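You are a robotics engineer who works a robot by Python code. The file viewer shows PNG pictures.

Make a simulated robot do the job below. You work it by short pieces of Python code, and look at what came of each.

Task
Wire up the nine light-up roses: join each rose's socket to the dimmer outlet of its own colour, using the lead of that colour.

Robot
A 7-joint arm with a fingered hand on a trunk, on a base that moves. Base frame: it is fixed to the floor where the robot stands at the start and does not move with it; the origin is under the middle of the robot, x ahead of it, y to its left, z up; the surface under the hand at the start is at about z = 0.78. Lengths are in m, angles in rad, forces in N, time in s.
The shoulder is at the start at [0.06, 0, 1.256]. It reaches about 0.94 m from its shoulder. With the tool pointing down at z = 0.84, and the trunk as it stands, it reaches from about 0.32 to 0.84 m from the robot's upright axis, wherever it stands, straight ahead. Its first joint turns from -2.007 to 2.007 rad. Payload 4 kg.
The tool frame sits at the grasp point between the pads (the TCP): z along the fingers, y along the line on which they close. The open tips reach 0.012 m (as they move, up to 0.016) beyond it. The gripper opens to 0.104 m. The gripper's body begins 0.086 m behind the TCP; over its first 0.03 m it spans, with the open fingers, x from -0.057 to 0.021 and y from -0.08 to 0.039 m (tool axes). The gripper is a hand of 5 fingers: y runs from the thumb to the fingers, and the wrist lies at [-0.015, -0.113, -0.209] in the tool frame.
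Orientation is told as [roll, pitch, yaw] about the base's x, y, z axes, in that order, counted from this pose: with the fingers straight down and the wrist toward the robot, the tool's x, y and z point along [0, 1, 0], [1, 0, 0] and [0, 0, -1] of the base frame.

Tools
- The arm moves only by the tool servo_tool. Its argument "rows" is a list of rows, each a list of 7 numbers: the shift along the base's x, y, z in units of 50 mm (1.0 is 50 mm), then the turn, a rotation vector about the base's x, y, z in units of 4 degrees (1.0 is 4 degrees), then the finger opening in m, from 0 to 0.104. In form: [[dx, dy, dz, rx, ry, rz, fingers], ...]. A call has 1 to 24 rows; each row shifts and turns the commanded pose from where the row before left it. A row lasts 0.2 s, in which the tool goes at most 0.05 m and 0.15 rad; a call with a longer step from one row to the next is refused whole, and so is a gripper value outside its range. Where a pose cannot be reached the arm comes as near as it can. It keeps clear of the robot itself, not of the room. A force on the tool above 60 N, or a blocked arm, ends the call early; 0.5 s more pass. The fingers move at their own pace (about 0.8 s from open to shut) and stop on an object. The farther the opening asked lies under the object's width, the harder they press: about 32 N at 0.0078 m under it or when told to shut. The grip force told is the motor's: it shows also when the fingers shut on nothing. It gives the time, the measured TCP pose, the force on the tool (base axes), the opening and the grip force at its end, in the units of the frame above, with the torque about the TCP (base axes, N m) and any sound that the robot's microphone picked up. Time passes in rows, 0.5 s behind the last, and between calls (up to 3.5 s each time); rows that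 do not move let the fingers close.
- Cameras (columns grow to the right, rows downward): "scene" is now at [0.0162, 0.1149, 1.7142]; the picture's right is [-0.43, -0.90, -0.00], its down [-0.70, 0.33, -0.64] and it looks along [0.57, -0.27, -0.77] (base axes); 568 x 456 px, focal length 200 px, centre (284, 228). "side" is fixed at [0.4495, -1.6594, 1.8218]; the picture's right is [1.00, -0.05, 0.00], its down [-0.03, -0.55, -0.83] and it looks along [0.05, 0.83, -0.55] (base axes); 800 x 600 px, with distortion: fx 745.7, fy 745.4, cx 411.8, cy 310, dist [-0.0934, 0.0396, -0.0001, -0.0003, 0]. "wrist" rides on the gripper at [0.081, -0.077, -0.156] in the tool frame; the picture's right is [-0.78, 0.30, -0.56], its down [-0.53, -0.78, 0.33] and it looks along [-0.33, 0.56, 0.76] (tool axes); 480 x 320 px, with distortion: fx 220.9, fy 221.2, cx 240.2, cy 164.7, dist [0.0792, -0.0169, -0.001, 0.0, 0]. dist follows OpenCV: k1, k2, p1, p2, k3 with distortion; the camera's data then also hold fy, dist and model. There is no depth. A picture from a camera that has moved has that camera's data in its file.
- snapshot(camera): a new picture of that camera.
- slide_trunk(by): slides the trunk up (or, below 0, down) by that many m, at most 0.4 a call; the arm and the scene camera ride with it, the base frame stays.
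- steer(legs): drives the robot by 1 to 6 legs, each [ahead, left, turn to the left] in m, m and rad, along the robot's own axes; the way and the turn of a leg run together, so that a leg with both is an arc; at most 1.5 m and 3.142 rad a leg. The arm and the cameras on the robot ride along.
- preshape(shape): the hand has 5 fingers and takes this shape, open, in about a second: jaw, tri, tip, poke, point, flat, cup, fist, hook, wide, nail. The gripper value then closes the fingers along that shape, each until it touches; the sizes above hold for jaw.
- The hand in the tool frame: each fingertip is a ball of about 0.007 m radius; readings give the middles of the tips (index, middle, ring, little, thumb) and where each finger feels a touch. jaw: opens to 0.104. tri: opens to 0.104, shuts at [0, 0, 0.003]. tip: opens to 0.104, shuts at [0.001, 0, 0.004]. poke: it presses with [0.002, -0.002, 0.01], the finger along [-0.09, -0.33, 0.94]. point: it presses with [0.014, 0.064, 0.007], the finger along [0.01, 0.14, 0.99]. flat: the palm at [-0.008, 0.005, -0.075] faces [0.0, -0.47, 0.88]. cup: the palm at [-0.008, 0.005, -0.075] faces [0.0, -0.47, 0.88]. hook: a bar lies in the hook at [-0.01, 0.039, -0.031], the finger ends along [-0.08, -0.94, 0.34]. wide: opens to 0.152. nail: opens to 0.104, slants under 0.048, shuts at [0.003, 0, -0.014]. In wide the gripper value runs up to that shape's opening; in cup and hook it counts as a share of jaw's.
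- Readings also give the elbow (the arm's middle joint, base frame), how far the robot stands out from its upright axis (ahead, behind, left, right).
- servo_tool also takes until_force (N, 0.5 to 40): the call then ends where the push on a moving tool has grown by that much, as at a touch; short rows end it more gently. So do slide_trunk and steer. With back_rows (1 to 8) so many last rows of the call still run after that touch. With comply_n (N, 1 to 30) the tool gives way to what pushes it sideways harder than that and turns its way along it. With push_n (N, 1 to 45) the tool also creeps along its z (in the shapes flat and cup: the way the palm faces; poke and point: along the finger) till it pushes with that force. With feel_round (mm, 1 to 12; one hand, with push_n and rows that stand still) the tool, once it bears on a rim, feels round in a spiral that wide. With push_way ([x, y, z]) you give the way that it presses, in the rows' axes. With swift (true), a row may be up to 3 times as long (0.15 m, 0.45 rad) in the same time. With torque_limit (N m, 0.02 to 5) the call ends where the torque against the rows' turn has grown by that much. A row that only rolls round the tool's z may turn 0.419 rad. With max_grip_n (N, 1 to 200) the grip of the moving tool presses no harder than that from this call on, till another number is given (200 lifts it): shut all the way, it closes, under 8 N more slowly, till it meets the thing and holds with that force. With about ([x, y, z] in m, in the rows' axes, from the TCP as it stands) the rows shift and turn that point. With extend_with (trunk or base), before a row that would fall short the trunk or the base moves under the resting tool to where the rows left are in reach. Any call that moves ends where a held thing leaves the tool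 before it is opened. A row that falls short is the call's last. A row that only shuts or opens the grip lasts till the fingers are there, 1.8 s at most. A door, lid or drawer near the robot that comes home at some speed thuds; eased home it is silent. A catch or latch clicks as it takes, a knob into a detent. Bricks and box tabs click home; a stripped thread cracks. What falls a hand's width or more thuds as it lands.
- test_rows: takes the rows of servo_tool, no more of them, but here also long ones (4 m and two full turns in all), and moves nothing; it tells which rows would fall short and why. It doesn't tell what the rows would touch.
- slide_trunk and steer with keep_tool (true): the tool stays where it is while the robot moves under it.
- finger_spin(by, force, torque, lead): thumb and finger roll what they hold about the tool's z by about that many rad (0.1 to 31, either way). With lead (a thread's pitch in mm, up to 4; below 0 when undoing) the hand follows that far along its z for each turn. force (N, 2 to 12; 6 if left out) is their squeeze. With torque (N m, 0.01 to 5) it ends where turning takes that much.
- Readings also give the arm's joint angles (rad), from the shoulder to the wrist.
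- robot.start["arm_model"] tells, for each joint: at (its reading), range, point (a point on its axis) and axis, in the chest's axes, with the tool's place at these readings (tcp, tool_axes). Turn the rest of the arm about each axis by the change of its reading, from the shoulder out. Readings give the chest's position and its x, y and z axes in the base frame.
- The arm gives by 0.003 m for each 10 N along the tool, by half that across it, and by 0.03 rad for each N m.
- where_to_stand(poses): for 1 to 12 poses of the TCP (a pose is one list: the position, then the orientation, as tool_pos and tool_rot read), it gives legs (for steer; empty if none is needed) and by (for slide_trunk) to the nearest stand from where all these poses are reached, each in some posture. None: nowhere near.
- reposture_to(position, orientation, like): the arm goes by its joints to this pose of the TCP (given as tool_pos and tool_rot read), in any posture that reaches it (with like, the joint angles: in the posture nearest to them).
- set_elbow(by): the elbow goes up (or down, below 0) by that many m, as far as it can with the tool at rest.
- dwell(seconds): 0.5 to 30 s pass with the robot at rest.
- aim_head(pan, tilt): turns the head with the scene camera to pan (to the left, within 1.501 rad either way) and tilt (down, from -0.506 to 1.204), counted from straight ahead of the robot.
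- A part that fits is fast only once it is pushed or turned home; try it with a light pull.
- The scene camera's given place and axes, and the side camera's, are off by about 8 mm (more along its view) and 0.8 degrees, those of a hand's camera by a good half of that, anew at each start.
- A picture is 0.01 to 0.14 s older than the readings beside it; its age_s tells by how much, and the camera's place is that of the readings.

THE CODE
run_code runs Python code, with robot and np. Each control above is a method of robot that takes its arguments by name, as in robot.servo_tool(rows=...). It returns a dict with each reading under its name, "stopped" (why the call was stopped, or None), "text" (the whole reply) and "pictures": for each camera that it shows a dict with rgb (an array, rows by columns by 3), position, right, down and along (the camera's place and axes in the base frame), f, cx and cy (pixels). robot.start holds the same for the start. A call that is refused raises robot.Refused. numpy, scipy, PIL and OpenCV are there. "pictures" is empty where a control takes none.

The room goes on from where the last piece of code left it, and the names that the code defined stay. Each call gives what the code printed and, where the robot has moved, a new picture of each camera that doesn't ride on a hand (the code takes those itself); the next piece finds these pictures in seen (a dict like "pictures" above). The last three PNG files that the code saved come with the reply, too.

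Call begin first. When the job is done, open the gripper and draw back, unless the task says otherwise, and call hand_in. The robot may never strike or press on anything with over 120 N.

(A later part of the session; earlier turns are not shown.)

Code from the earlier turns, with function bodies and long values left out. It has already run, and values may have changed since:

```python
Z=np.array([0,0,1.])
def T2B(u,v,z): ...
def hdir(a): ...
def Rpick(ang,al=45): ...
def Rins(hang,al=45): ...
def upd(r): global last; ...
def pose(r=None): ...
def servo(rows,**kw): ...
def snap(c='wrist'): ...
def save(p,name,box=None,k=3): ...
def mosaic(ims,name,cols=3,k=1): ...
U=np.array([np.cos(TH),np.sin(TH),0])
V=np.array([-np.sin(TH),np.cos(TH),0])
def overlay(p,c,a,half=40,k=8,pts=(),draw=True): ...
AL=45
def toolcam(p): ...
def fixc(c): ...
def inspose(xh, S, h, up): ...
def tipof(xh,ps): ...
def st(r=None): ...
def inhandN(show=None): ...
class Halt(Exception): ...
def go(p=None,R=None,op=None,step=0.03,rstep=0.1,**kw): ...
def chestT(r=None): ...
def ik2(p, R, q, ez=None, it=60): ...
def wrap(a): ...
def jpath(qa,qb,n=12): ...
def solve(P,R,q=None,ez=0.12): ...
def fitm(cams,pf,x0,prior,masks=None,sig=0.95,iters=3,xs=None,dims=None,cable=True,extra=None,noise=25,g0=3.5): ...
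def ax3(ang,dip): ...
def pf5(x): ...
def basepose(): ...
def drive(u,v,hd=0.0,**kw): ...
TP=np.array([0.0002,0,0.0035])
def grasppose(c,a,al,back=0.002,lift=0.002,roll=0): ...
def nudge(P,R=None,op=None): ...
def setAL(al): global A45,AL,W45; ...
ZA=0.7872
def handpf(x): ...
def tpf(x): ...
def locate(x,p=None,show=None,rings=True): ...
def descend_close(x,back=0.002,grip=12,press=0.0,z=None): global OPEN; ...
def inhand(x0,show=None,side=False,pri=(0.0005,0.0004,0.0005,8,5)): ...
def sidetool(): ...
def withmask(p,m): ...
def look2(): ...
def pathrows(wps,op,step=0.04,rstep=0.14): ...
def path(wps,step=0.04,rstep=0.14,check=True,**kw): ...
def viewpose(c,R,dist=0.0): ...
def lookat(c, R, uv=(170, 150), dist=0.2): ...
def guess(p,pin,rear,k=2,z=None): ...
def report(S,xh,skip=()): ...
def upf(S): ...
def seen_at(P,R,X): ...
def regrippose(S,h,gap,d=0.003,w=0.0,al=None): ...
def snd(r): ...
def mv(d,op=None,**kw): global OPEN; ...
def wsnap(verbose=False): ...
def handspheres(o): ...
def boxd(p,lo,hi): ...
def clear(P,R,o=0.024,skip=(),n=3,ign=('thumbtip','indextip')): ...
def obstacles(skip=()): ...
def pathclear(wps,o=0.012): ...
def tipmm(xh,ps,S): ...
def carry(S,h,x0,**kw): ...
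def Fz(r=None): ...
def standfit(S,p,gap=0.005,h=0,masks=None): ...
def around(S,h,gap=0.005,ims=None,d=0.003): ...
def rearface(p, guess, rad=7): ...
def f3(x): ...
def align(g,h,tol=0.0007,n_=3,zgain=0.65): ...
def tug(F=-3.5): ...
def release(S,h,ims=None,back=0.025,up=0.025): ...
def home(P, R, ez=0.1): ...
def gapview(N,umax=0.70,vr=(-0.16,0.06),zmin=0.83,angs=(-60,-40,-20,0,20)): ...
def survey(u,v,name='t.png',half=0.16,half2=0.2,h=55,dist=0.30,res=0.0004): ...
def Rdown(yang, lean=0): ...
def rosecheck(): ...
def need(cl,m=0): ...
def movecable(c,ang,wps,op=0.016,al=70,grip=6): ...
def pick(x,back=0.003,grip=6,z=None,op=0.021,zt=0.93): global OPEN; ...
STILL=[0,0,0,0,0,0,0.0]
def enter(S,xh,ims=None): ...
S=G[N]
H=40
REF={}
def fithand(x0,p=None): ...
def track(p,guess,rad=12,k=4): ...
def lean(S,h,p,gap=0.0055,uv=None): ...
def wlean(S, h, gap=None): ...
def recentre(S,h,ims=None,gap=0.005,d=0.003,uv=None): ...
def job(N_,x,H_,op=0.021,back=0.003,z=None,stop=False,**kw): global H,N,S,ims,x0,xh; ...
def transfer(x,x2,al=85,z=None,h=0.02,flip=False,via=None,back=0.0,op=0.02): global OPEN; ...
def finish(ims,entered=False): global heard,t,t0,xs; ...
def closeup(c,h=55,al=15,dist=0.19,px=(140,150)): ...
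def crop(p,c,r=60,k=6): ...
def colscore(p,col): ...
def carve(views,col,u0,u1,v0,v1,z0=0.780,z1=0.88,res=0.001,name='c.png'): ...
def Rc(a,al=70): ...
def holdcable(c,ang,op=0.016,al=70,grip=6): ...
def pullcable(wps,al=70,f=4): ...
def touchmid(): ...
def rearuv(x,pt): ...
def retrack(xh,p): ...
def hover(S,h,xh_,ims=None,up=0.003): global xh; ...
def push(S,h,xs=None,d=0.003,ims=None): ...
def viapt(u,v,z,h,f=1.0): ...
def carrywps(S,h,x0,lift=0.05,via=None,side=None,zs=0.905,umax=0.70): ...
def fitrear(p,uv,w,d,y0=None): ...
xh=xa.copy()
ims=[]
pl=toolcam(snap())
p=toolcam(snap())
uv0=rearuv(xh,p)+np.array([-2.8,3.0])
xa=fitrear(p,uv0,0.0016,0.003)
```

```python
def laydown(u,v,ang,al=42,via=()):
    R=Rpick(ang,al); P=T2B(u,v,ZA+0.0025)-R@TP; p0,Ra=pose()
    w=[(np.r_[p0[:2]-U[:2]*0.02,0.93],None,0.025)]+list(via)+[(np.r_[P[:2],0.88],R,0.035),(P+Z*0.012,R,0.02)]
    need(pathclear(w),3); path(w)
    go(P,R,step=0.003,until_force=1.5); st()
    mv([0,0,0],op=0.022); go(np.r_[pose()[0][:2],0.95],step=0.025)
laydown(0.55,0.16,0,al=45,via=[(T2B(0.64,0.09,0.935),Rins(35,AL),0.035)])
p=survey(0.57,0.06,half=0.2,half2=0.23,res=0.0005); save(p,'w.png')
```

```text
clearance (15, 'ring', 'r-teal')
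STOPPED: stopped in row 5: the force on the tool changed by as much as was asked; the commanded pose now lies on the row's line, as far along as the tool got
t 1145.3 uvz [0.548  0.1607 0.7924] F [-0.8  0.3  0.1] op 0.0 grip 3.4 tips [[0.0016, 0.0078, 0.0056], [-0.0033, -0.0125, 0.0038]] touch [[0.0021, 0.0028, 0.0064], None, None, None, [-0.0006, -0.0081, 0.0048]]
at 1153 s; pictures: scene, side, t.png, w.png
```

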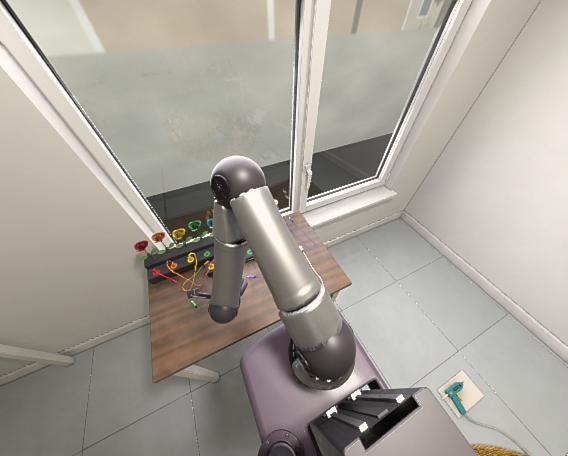

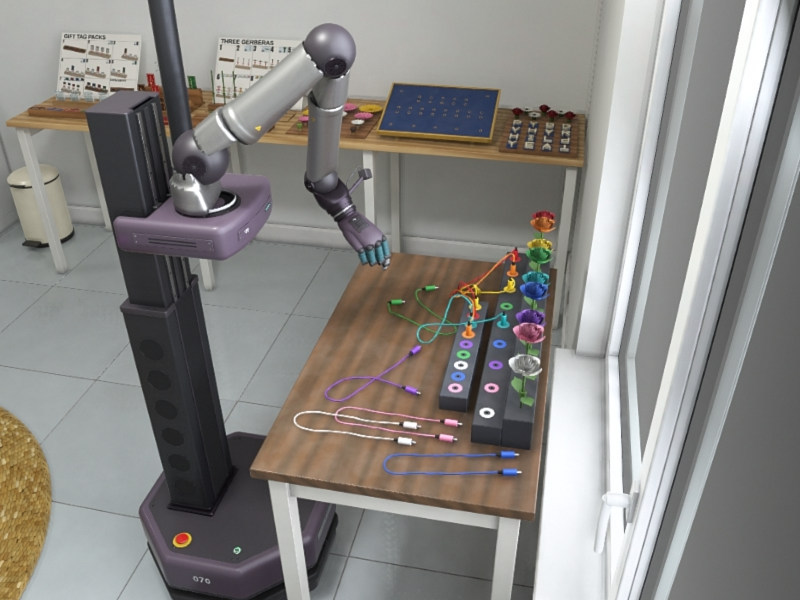

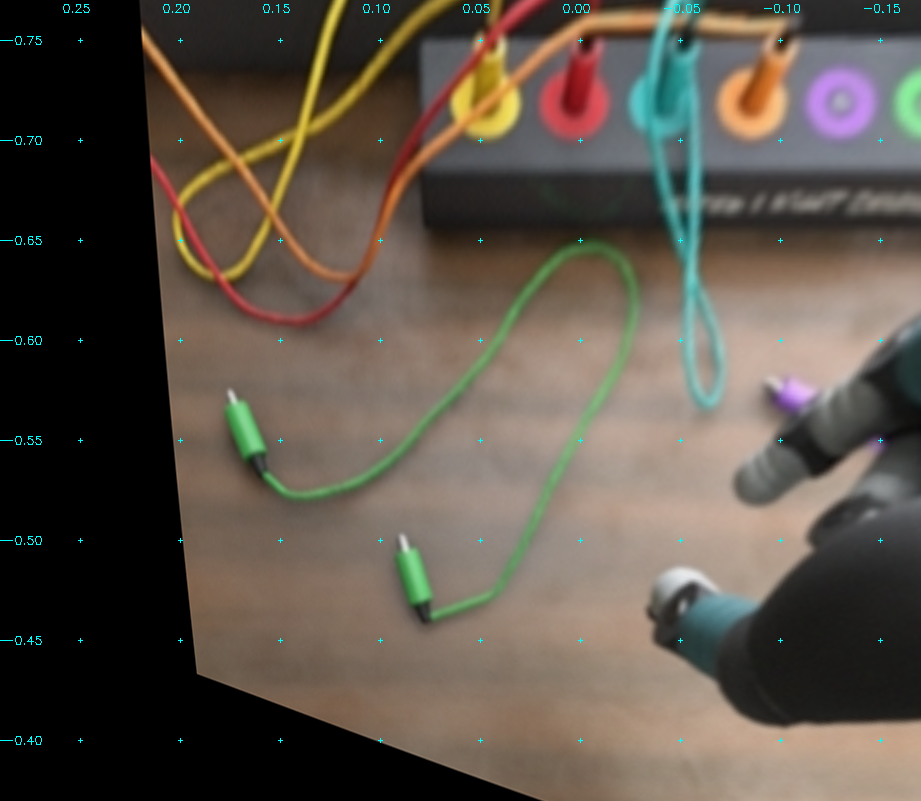

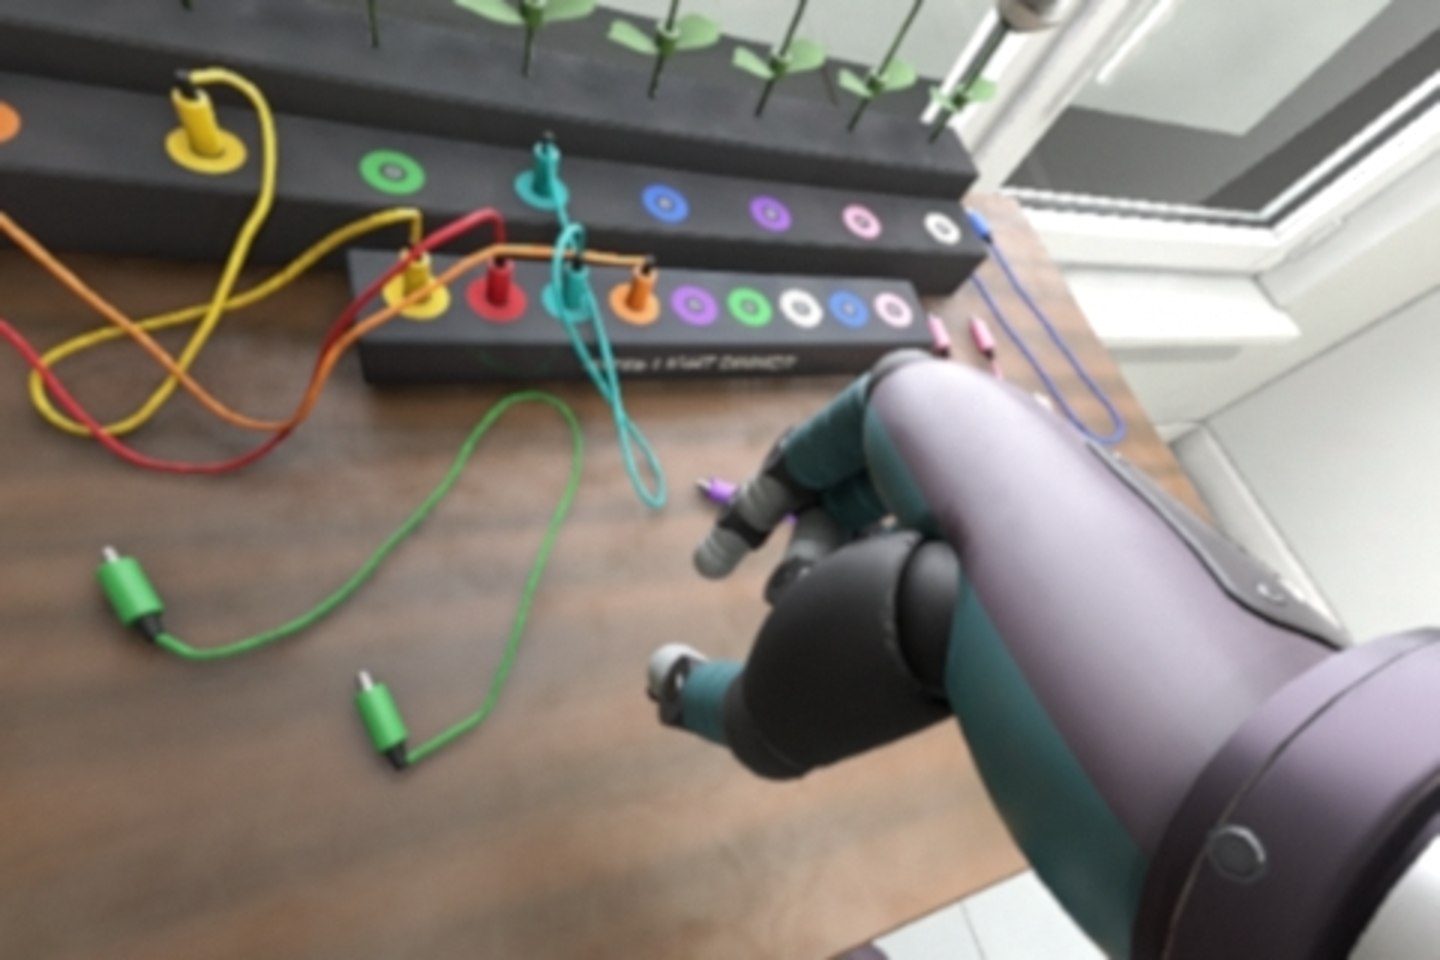

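```python
p=survey(0.56,0.17,half=0.06,half2=0.06,res=0.00015,dist=0.27)
sh=[]; x=locate([0.553,0.167,21],p,rings=False,show=sh); mosaic(sh,'l.png',1)
job(('r','green'),x,48,back=0.0012,stop=True,via=[(T2B(0.58,0.12,0.92),Rins(40,AL),0.035),(T2B(0.67,0.06,0.94),Rins(48,AL),0.035)],zs=0.935,umax=0.745)
```

```text
located [ 0.5537  0.167  22.2242] [ 0.553   0.1677 18.8465] 7.3
clearance (7, 'indextip', 'rosefront')
clearance (8, 'indexDIP', 'table')
clearance (28, 'indexDIP', 'table')
STOPPED: stopped in row 11: the force on the tool changed by as much as was asked; the commanded pose now lies on the row's line, as far along as the tool got
t 1163.6 uvz [0.5495 0.1666 0.7897] F [-0.2  0.1  0.6] op 0.0199 grip 0.0 tips [[-0.0001, 0.0173, 0.0039], [0.0004, -0.0181, 0.0023]] touch [[0.0032, 0.0205, 0.0132], None, None, None, [0.0022, -0.0216, 0.0122]] 
t 1164.5 uvz [0.5481 0.1683 0.79  ] F [-0.4  0.4  1.6] op 0.0055 grip 6.0 tips [[0.0005, 0.0117, 0.0048], [0.0007, -0.0135, 0.0026]] touch [[0.0016, 0.0089, 0.0098], None, None, None, [0.0008, -0.0066, 0.0038]] 
at the pick w,y,d [ 0.0006 -0.0021  0.0017]
clearance (15, 'indexDIP', 'table')
t 1173.0 uvz [0.7367 0.022  0.876 ] F [ 0.2  0.4 -0.2] op 0.0045 grip 3.2 tips [[0.0014, 0.0101, 0.0047], [0.0005, -0.0135, 0.0046]] touch [[0.0011, 0.005, 0.0049], None, None, None, [0.0012, -0.0076, 0.0037]] 
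in hand [-0.0011 -0.0014  0.0017 48.5856  0.2667] 27.7
Traceback (most recent call last):
  File "code128", line 3, in <module>
    job(('r','green'),x,48,back=0.0012,stop=True,via=[(T2B(0.58,0.12,0.92),Rins(40,AL),0.035),(T2B(0.67,0.06,0.94),Rins(48,AL),0.035)],zs=0.935,umax=0.745)
    ~~~^^^^^^^^^^^^^^^^^^^^^^^^^^^^^^^^^^^^^^^^^^^^^^^^^^^^^^^^^^^^^^^^^^^^^^^^^^^^^^^^^^^^^^^^^^^^^^^^^^^^^^^^^^^^^^^^^^^^^^^^^^^^^^^^^^^^^^^^^^^^^^^^^^^^
  File "code83", line 25, in job
    if abs(xh[3]-AL)>9 or xh[0]>0.0038 or abs(xh[1]-0.001)>0.003: ims.append(im[1]); raise Halt('odd pose in the hand')
                                                                                     ^^^^^^^^^^^^^^^^^^^^^^^^^^^^^^^^^^
Halt: odd pose in the hand
at 1173 s; pictures: scene, side, t.png, l.png, m.png
```

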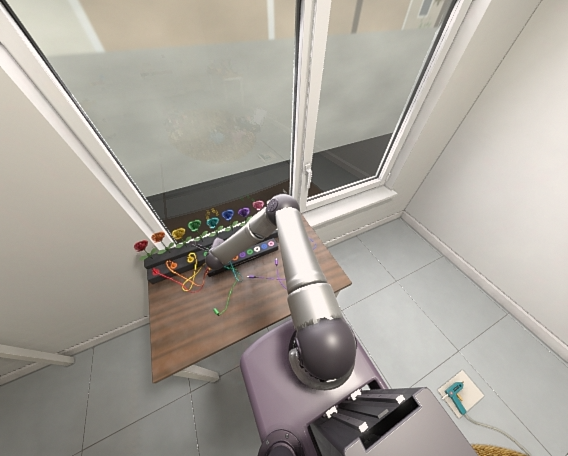

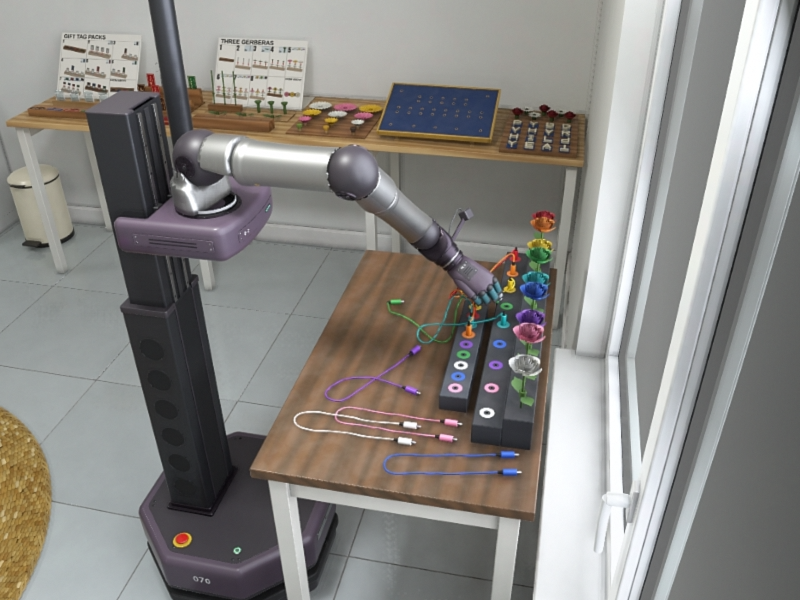

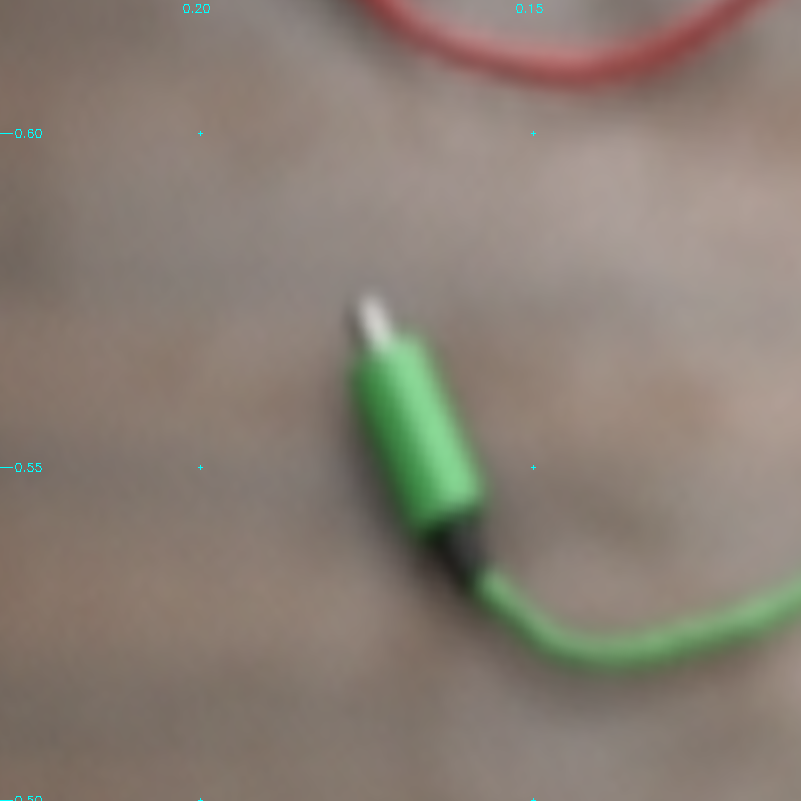

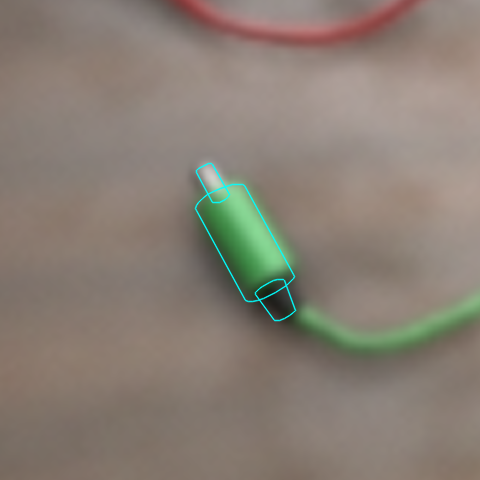

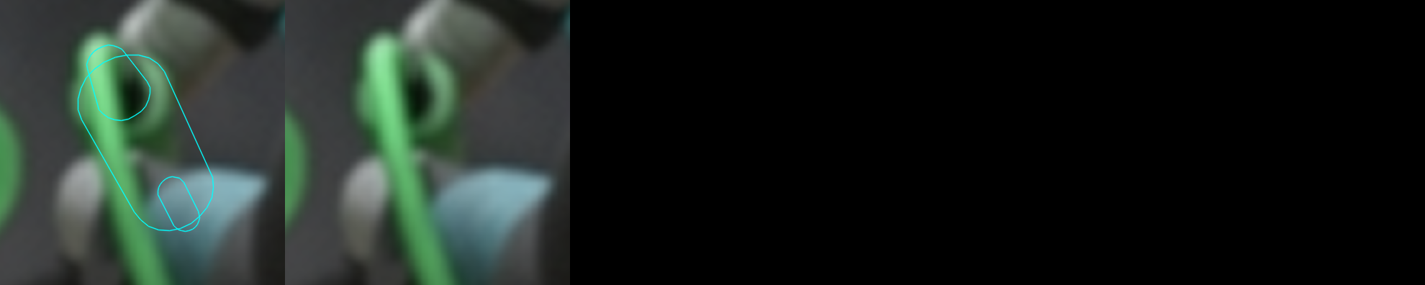

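```python
ps=[toolcam(snap()) for i in range(4)]; p=ps[0]; p['rgb']=np.mean([q['rgb'] for q in ps],0).astype(np.uint8); st()
uv0=rearuv(xh,p)+np.array([-0.2,0.0]); print(uv0)
pg=dict(p); pg['rgb']=(255*(p['rgb']/255.)**0.7).astype(np.uint8)
ims=[]
for w_ in (0.0005,0.0015,0.0025):
    xa=fitrear(p,uv0,w_,0.0017); print(xa); ims.append(overlay(pg,*handpf(xa),19,13))
ims.append(overlay(pg,*handpf(xa),19,13,draw=False))
mosaic(ims,'m.png',4,k=0.8)
```

```text
t 1173.0 uvz [0.7367 0.022  0.876 ] F [ 0.2  0.4 -0.2] op 0.0045 grip 3.2 tips [[0.0014, 0.0101, 0.0047], [0.0005, -0.0135, 0.0046]] touch [[0.0011, 0.005, 0.0049], None, None, None, [0.0012, -0.0076, 0.0037]] 
[227.8627 198.758 ]
[ 0.0005 -0.0016  0.0017 40.9992  0.    ]
[ 0.0015 -0.0017  0.0017 35.9457  0.    ]
[ 0.0025 -0.0016  0.0017 30.9863  0.    ]
at 1173 s; pictures: m.png
```

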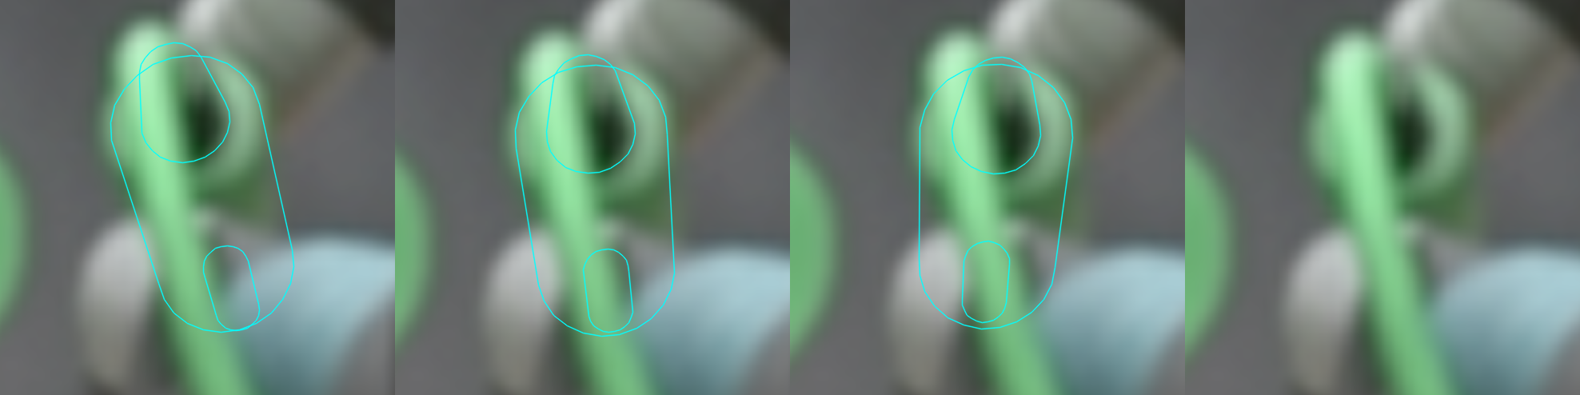

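```python
xh=fitrear(p,uv0,0.0013,0.0017); print(xh)
REF['im']=p['rgb'].astype(np.float32); REF['uv']=rearuv(xh,p)
def probe(S,n=9,f=1.6):
    r=upd(robot.servo_tool(rows=[[0,0,-0.02,0,0,0,0.0]]*n,until_force=f)); stp=bool(r['stopped'])
    p,vp,k=wsnap(); t=tipmm(xh,vp,S); tr=tipmm(xh,pose(),S)
    print('   probe: stopped',stp,'tip',t,'readings',tr,'F %.1f'%Fz()); retrack(xh,p); return stp,t,p,vp
ims=[]
hover(S,H,xh,ims,up=0.004)
stp,t,p,vp=probe(S,10); ims.append(overlay(toolcam(p),*handpf(xh),33,6,pts=[vp[1].T@(S-vp[0])]))
mosaic(ims,'m.png',4)
```

```text
[ 0.0013 -0.0017  0.0017 36.9475  0.    ]
   tracked: y -2.1 mm (touch mid -1.1), angle 40.5, match 0.94
   hover 1 rings; tip [-1.  -0.4  4.2] readings [-1.3 -1.1  3.6]
   tracked: y -2.0 mm (touch mid -1.3), angle 39.5, match 0.95
   hover 1 rings; tip [-0.7 -0.2  4. ] readings [-0.9 -0.9  3.5]
t 1174.8 uvz [0.763  0.0482 0.8607] F [-0.7 -0.1  0.1] op 0.0044 grip 2.7 tips [[0.0014, 0.0101, 0.0047], [0.0005, -0.0135, 0.0046]] touch [[0.0016, 0.0048, 0.0052], None, None, None, [0.0009, -0.0073, 0.0034]] 
   probe: stopped True tip [ 1.1 -0.7 -0.5] readings [ 0.7 -0.6 -0.8] F 1.9
   tracked: y -1.4 mm (touch mid -1.0), angle 40.7, match 0.97
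at 1177 s; pictures: scene, side, m.png
```

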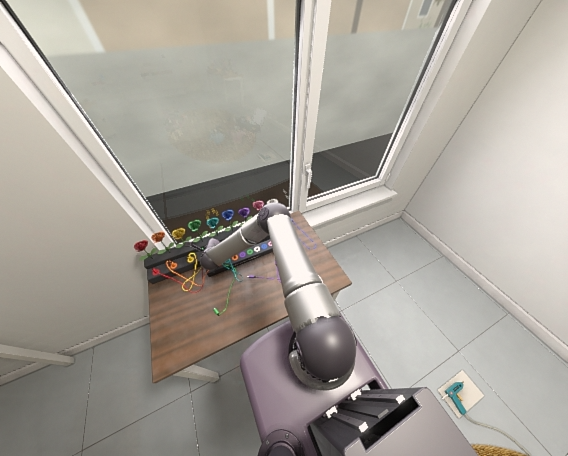

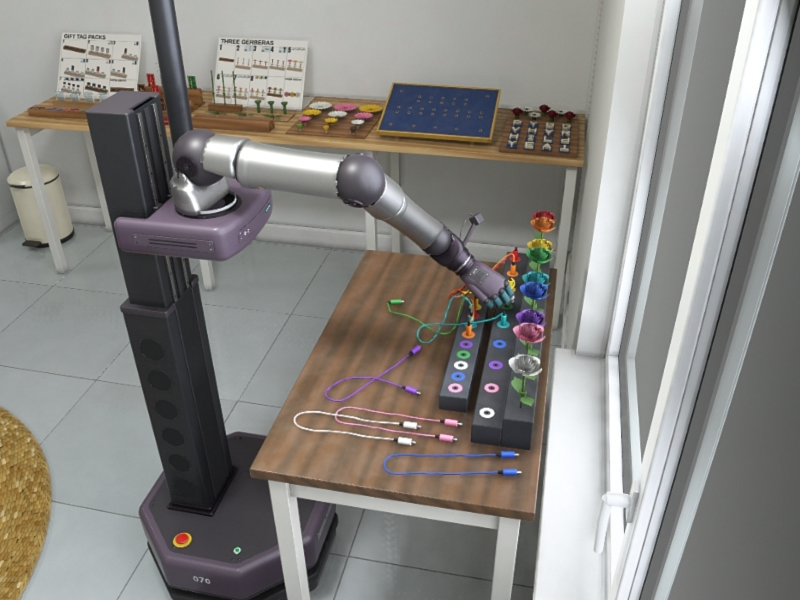

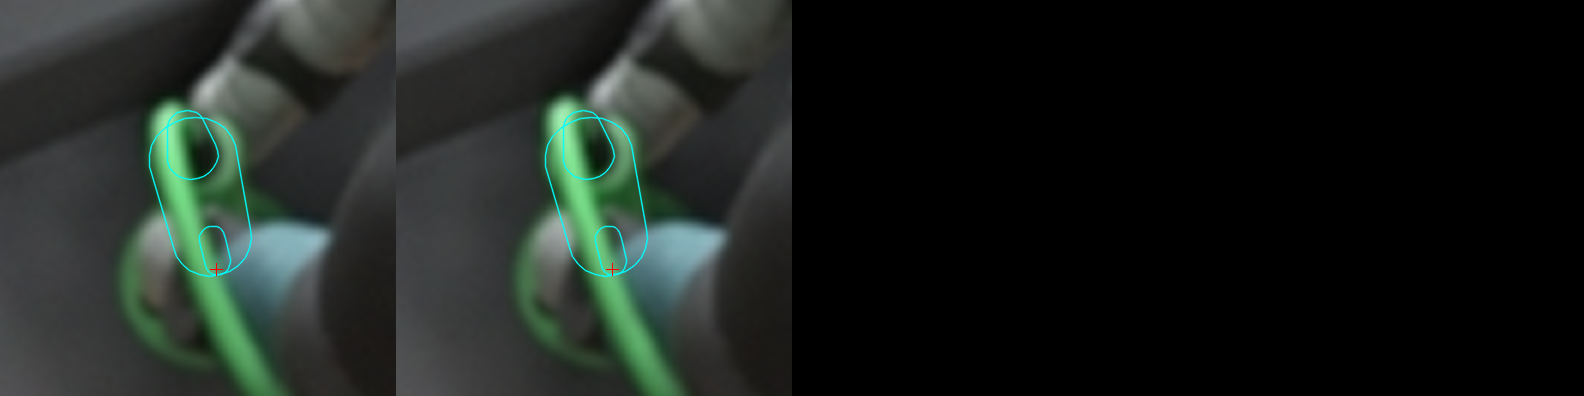

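```python
def aim(S,off,up=0.003,n_=3):
    for i in range(n_):
        p,vp,n=wsnap(); e=S+off+Z*up-(tipof(xh,vp)*0.7+tipof(xh,pose())*0.3)
        if i==0: mv(Z*max(e[2],0.0)+Z*0.001); e[2]=0
        elif np.linalg.norm(e[:2])<0.0005: break
        mv(e*[0.7,0.7,0.3])
def wy(t): 
    d=U*t[0]+V*t[1]; return np.round([d@hdir(H),d@hdir(H-90),t[2]],1)
def search(offs,z0=None,deep=2.0):
    log=[]
    for o in offs:
        aim(S,(hdir(H)*o[0]+hdir(H-90)*o[1])*1e-3)
        stp,t,p,vp=probe(S,9); log.append((o,wy(t),stp)); print('  aimed',o,'-> w,y,z',wy(t))
        if not stp or (z0 is not None and t[2]<z0-deep): return True,p,vp
    return False,p,vp
ok,p,vp=search([(-1.2,-0.8),(0.8,-1.2),(-2.0,1.0)],z0=-0.5)
print(ok); mosaic([overlay(toolcam(p),*handpf(xh),33,9,pts=[vp[1].T@(S-vp[0])])],'m.png',1)
```

```text
probe: stopped True tip [-1.4 -1.4 -0.5] readings [-1.7 -1.1 -0.9] F 2.2
   tracked: y -1.6 mm (touch mid -1.1), angle 40.3, match 0.97
  aimed (-1.2, -0.8) -> w,y,z [-2.  -0.1 -0.5]
   probe: stopped True tip [ 0.4  1.7 -0.2] readings [ 0.7  2.1 -0.1] F 0.6
   tracked: y -1.5 mm (touch mid -1.0), angle 38.3, match 0.98
  aimed (0.8, -1.2) -> w,y,z [ 1.5 -0.8 -0.2]
   probe: stopped True tip [-0.1 -2.4 -0.6] readings [-0.5 -2.5 -0.7] F 0.7
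   tracked: y -1.2 mm (touch mid -1.1), angle 37.7, match 0.96
  aimed (-2.0, 1.0) -> w,y,z [-1.9  1.5 -0.6]
False
at 1189 s; pictures: scene, side, m.png
```

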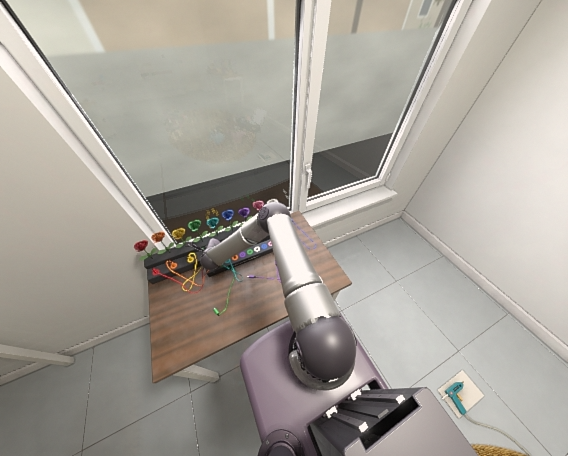

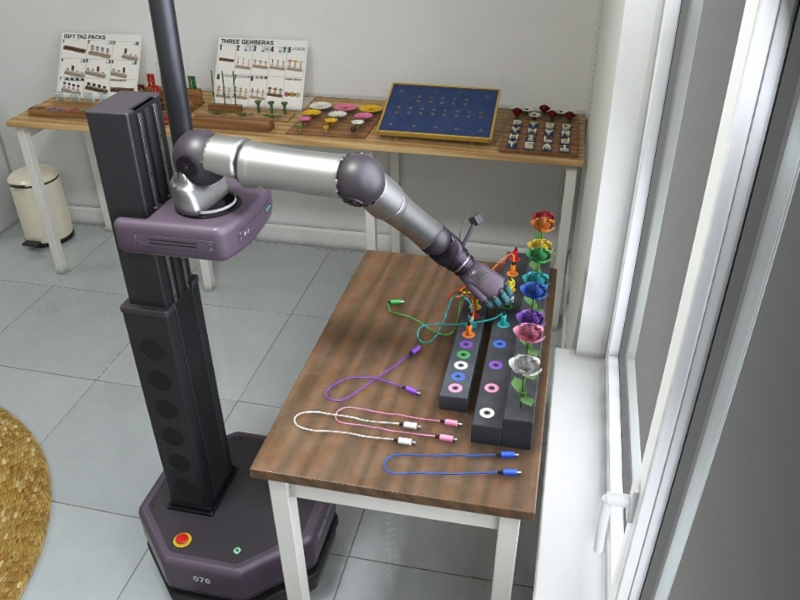

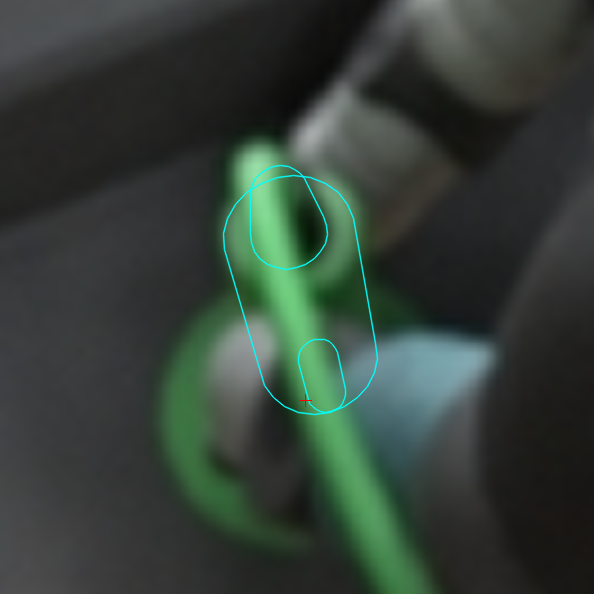

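```python
ok,p,vp=search([(-0.5,-3.0),(1.8,-3.2),(-2.5,-2.6),(-0.3,-5.2)],z0=-0.5)
print(ok); mosaic([overlay(toolcam(p),*handpf(xh),33,9,pts=[vp[1].T@(S-vp[0])]),crop(snap('side'),S+Z*0.01,24,12)],'m.png',2)
```

```text
probe: stopped True tip [-2.9  1.7 -0.9] readings [-3.4  1.6 -0.5] F -0.5
   tracked: y -0.7 mm (touch mid -1.0), angle 41.8, match 0.95
  aimed (-0.5, -3.0) -> w,y,z [-0.7 -3.3 -0.9]
   probe: stopped True tip [-2.   4.  -0.3] readings [-1.5  4.5  0.2] F 0.7
   tracked: y -1.0 mm (touch mid -0.9), angle 41.4, match 0.96
  aimed (1.8, -3.2) -> w,y,z [ 1.6 -4.2 -0.3]
   probe: stopped True tip [-3.8 -0.8 -2. ] readings [-4.1 -1.3 -2.3] F 0.8
   tracked: y 1.4 mm (touch mid -1.1), angle 34.5, match 0.78
  aimed (-2.5, -2.6) -> w,y,z [-3.1 -2.3 -2. ]
   probe: stopped True tip [-4.   3.4 -0.6] readings [-3.9  3.7 -1.2] F 1.6
   tracked: y -0.5 mm (touch mid -1.1), angle 37.8, match 0.91
  aimed (-0.3, -5.2) -> w,y,z [-0.1 -5.2 -0.6]
False
at 1205 s; pictures: scene, side, m.png
```

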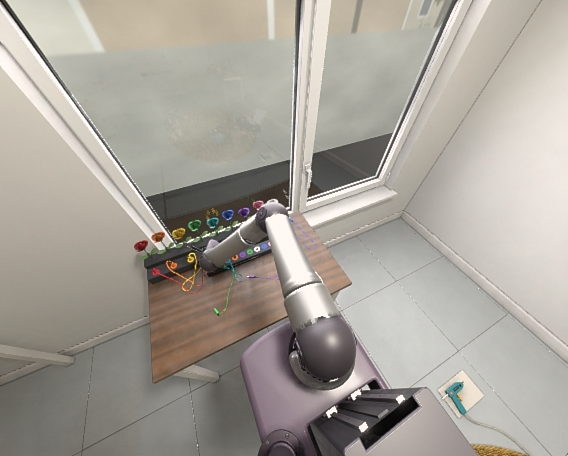

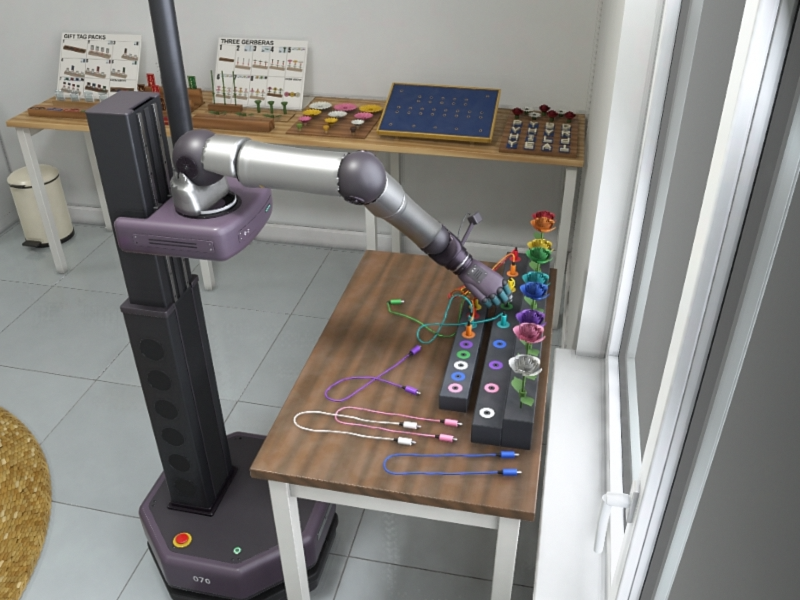

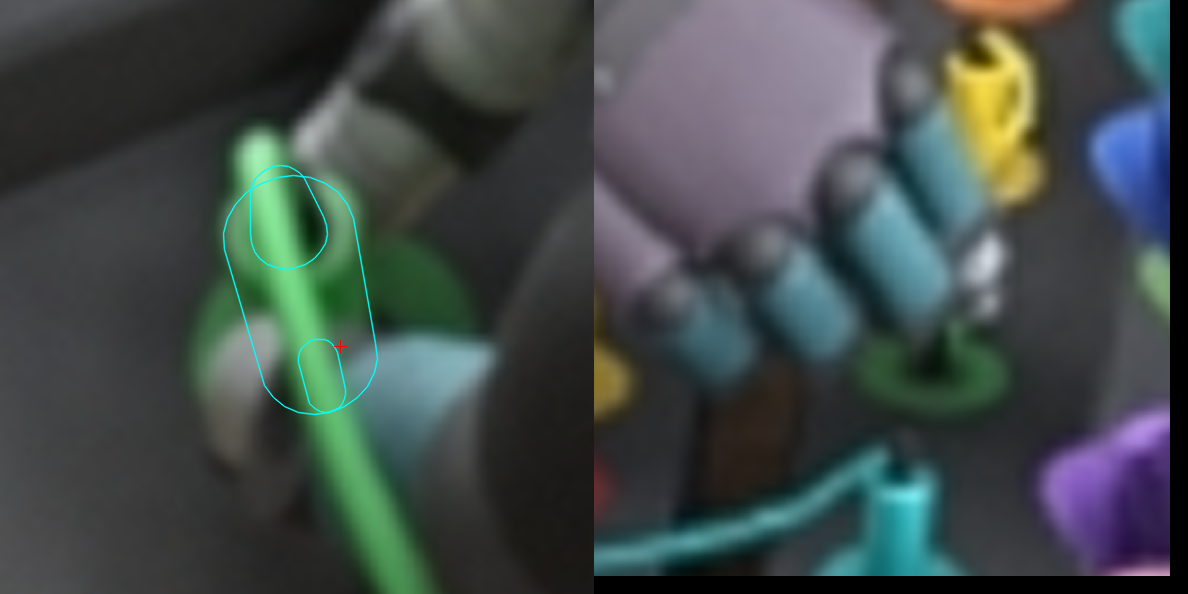

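```python
def sideavg(n=4):
    ss=[snap('side') for i in range(n)]; s=ss[0]; s['rgb']=(255*(np.mean([q['rgb'] for q in ss],0)/255.)**0.7).astype(np.uint8); return s
aim(S,(hdir(H)*-2.4+hdir(H-90)*-2.5)*1e-3,n_=4)
p,vp,n=wsnap(); print(wy(tipmm(xh,vp,S))); retrack(xh,p)
ims=[crop(sideavg(),S+Z*0.004-U*0.003,14,14)]
stp,t,p,vp=probe(S,9); print(wy(t))
ims+=[crop(sideavg(),S+Z*0.004-U*0.003,14,14),overlay(toolcam(p),*handpf(xh),28,7,pts=[vp[1].T@(S-vp[0])])]
mosaic(ims,'m.png',3)
```

```text
[-1.9 -2.6  4. ]
   tracked: y 0.3 mm (touch mid -0.7), angle 36.0, match 0.76
   probe: stopped True tip [-2.8  0.5 -1.8] readings [-2.7  0.8 -3.2] F 0.9
   tracked: y 0.1 mm (touch mid -0.5), angle 39.9, match 0.84
[-1.5 -2.4 -1.8]
at 1209 s; pictures: scene, side, m.png
```

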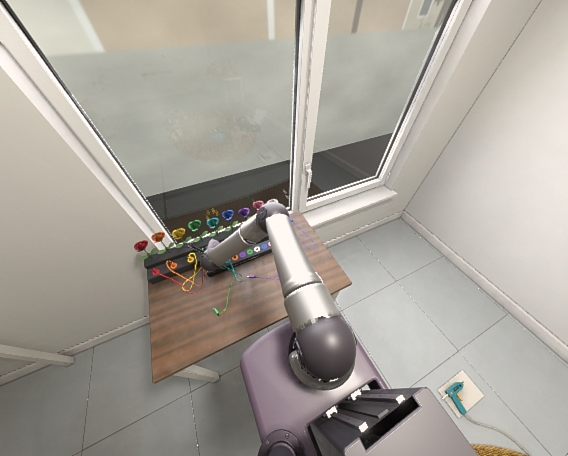

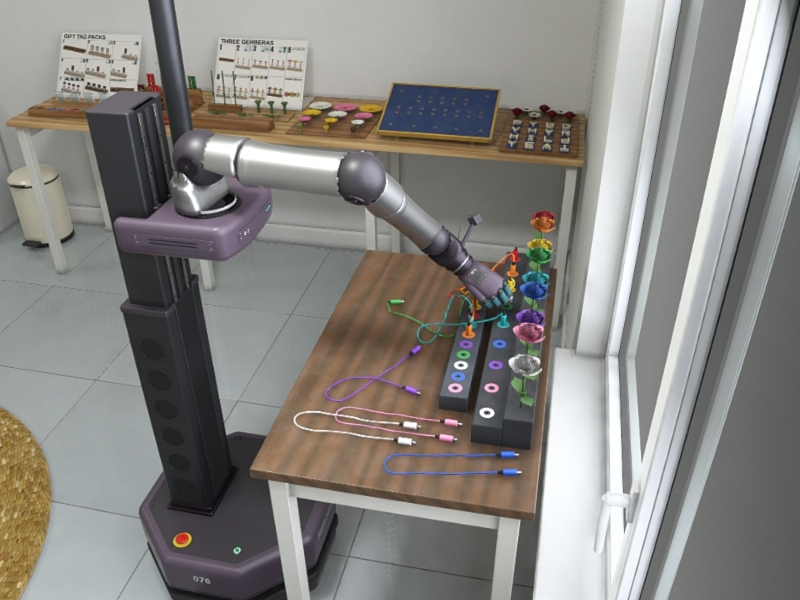

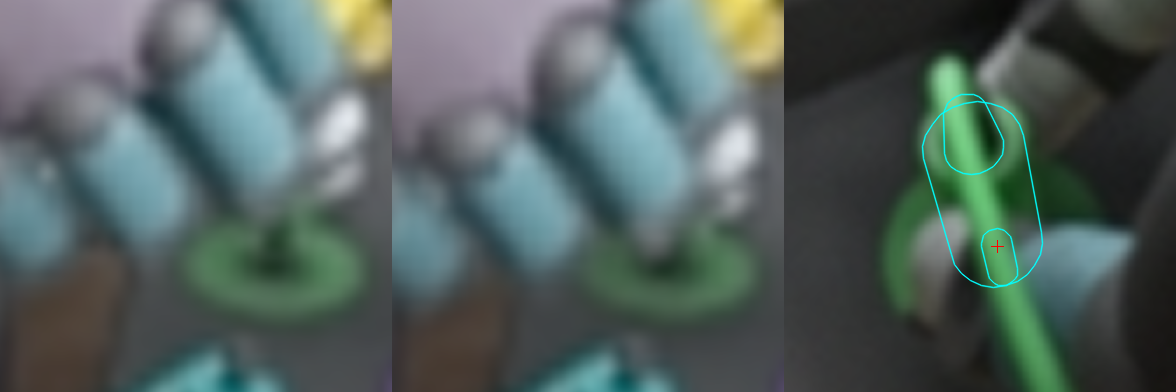

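```python
ims=[]
pt=toolcam(p); uv,sc=track(pt,REF['uv'],rad=8); REF['im']=pt['rgb'].astype(np.float32); REF['uv']=uv
for f_,k_,g_ in ((4,5,6),(6.5,8,8)):
    servo([STILL]*k_,push_n=f_,push_way=[0,0,-1],max_grip_n=g_); st()
    p,vp,n=wsnap(); print(n,wy(tipmm(xh,vp,S)),wy(tipmm(xh,pose(),S))); x_=retrack(xh,p); print(np.round(np.array(wlean(S,H)[:4])*1e3,1))
    ims+=[overlay(toolcam(p),*handpf(xh),33,6,pts=[vp[1].T@(S-vp[0])])]
    if abs(x_[3]-39)>8: break
ims.append(crop(sideavg(),S+Z*0.004-U*0.003,14,14))
mosaic(ims,'m.png',4)
```

```text
t 1210.9 uvz [0.7621 0.0492 0.8535] F [-0.6  0.   2.7] op 0.0036 grip 5.7 tips [[0.0006, 0.0085, 0.0045], [0.0005, -0.0135, 0.0046]] touch [[0.0012, 0.0055, 0.0052], None, None, None, [0.0013, -0.0074, 0.004]] 
1 [-1.3 -1.6 -3.5] [-1.1 -1.5 -3.7]
   tracked: y 0.2 mm (touch mid -1.0), angle 42.3, match 0.99
[0.2 1.9 0.4 6.6]
t 1212.8 uvz [0.7631 0.0499 0.8519] F [-0.2 -0.5  4.9] op 0.0021 grip 7.8 tips [[0.0006, 0.0085, 0.0045], [0.0001, -0.0129, 0.0036]] touch [[0.0004, 0.0055, 0.0046], None, None, None, [0.0013, -0.0072, 0.0045]] 
1 [-1.1 -1.3 -5. ] [ 0.1 -1.2 -5.3]
   tracked: y 0.6 mm (touch mid -0.9), angle 44.1, match 0.97
[0.6 2.  0.6 6.7]
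at 1213 s; pictures: scene, side, m.png
```

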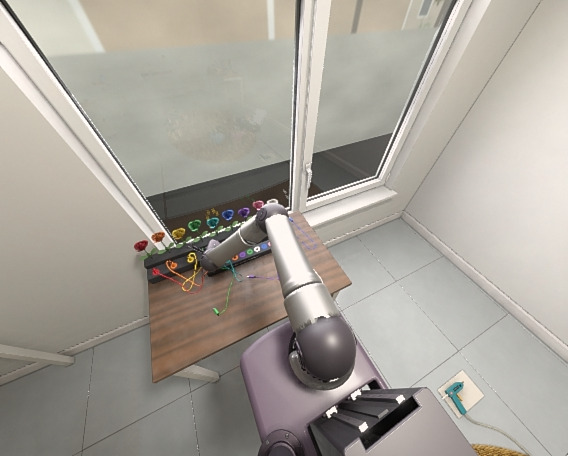

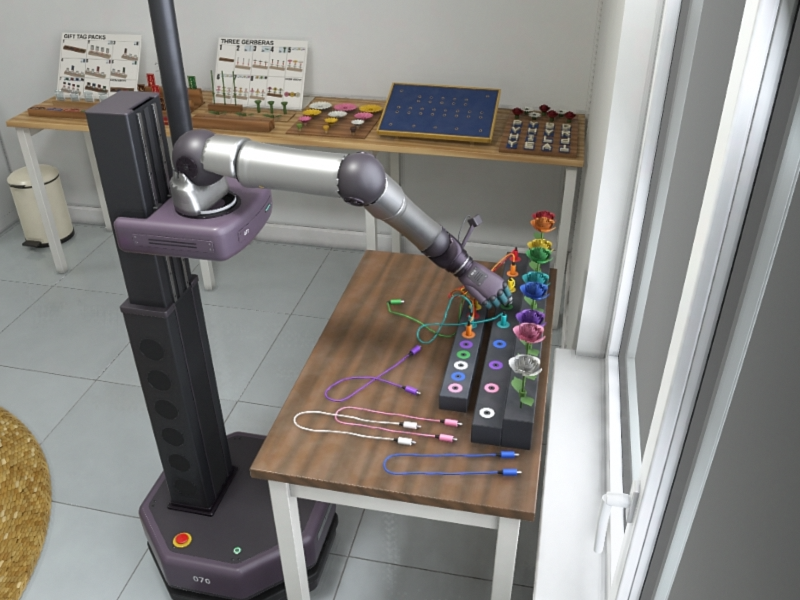

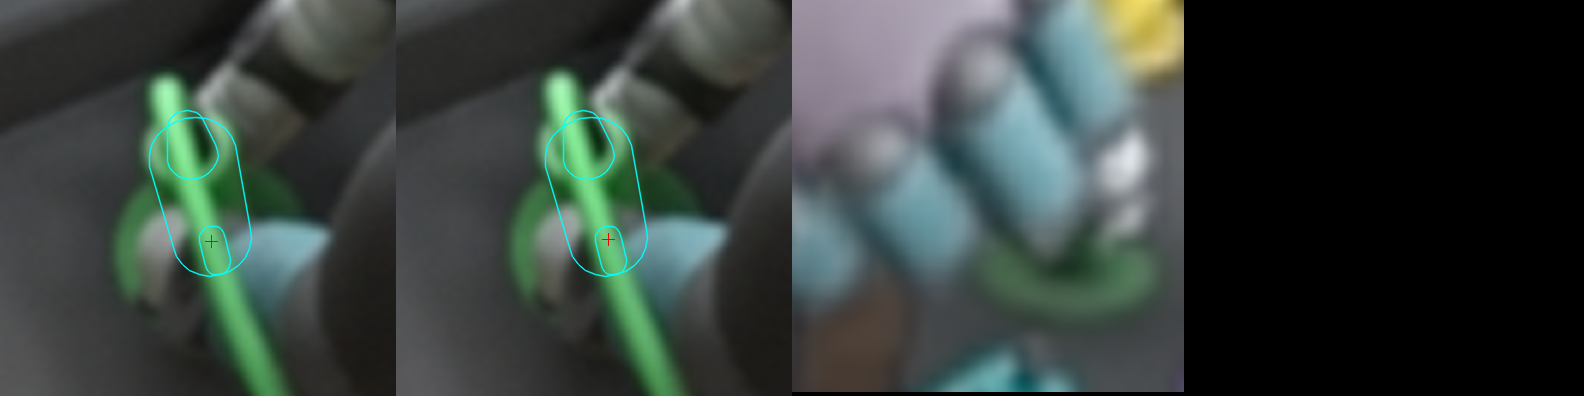

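```python
servo([STILL]*8,push_n=8.5,push_way=[0,0,-1],max_grip_n=11); st()
p,vp,n=wsnap(); print(wy(tipmm(xh,vp,S))); retrack(xh,p); print(np.round(np.array(wlean(S,H)[:4])*1e3,1))
ims=[]
try: finish(ims,entered=True)
finally: mosaic(ims,'m.png',5,k=0.72)
```

```text
t 1214.6 uvz [0.7627 0.0496 0.8514] F [-0.6 -0.4  7.2] op 0.0022 grip 10.9 tips [[0.0006, 0.0085, 0.0045], [0.0001, -0.0129, 0.0036]] touch [[0.0003, 0.0052, 0.0048], None, None, None, [0.0007, -0.0071, 0.004]] 
[-0.4 -1.8 -5.5]
   tracked: y 0.5 mm (touch mid -1.0), angle 46.2, match 0.94
[1.8 2.6 0.2 4.7]
   lean w,y deg [ 1.  -2.9] match 0.79
   pinch off by w,y,z [ 2.1 -0.7  2.6]
   pinch off by w,y,z [ 1.8 -0.4  3.2]
   pinch off by w,y,z [ 0.4 -0.1  1.3]
   pinch off by w,y,z [0.2 0.4 0.3]
   rear face off axis 3.1, off pinch 2.0, pinch y -0.6, gap -1.6 mm; match 0.77
   rear face off axis 0.4, off pinch 0.7, pinch y -0.8, gap 0.5 mm; match 0.91
t 1221.7 uvz [0.7615 0.0517 0.8551] F [0.6 0.8 0.8] op 0.0019 grip 19.5 tips [[0.0005, 0.0081, 0.0055], [-0.0013, -0.0121, 0.0025]] touch [[0.0003, 0.0052, 0.0044], None, None, None, [-0.0021, -0.0077, 0.0034]] 
push (mm over seated/N/lean mm(Fw,Fy)): 5.2/5.5/-1.7(1.0,0.4), 5.6/8.0/-1.2(0.5,-0.3), 3.5/9.7/-1.1(0.4,0.1), 1.7/9.0/-1.2(0.2,-0.3), 0.3/8.0/-0.2(0.1,-0.0) SNAP, -0.4/8.6/-1.2(0.5,-0.5), -0.6/9.8/-0.5(0.4,-0.9), -1.6/11.8/-0.8(-0.7,-1.0), -1.9/14.3/-0.6(-0.6,-0.5) ['heard: snap']
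t 1229.8 uvz [0.7629 0.0505 0.8476] F [-0.8 -0.1 14.3] op 0.0022 grip 20.3 tips [[0.0005, 0.0081, 0.0055], [0.0016, -0.0119, 0.0031]] touch [[-0.0001, 0.0043, 0.004], None, None, None, [0.0001, -0.0084, 0.0032]] 
pose error [0.0054 0.    ]
DONE 9 ('r', 'green')
at 1234 s; pictures: scene, side, m.png
```

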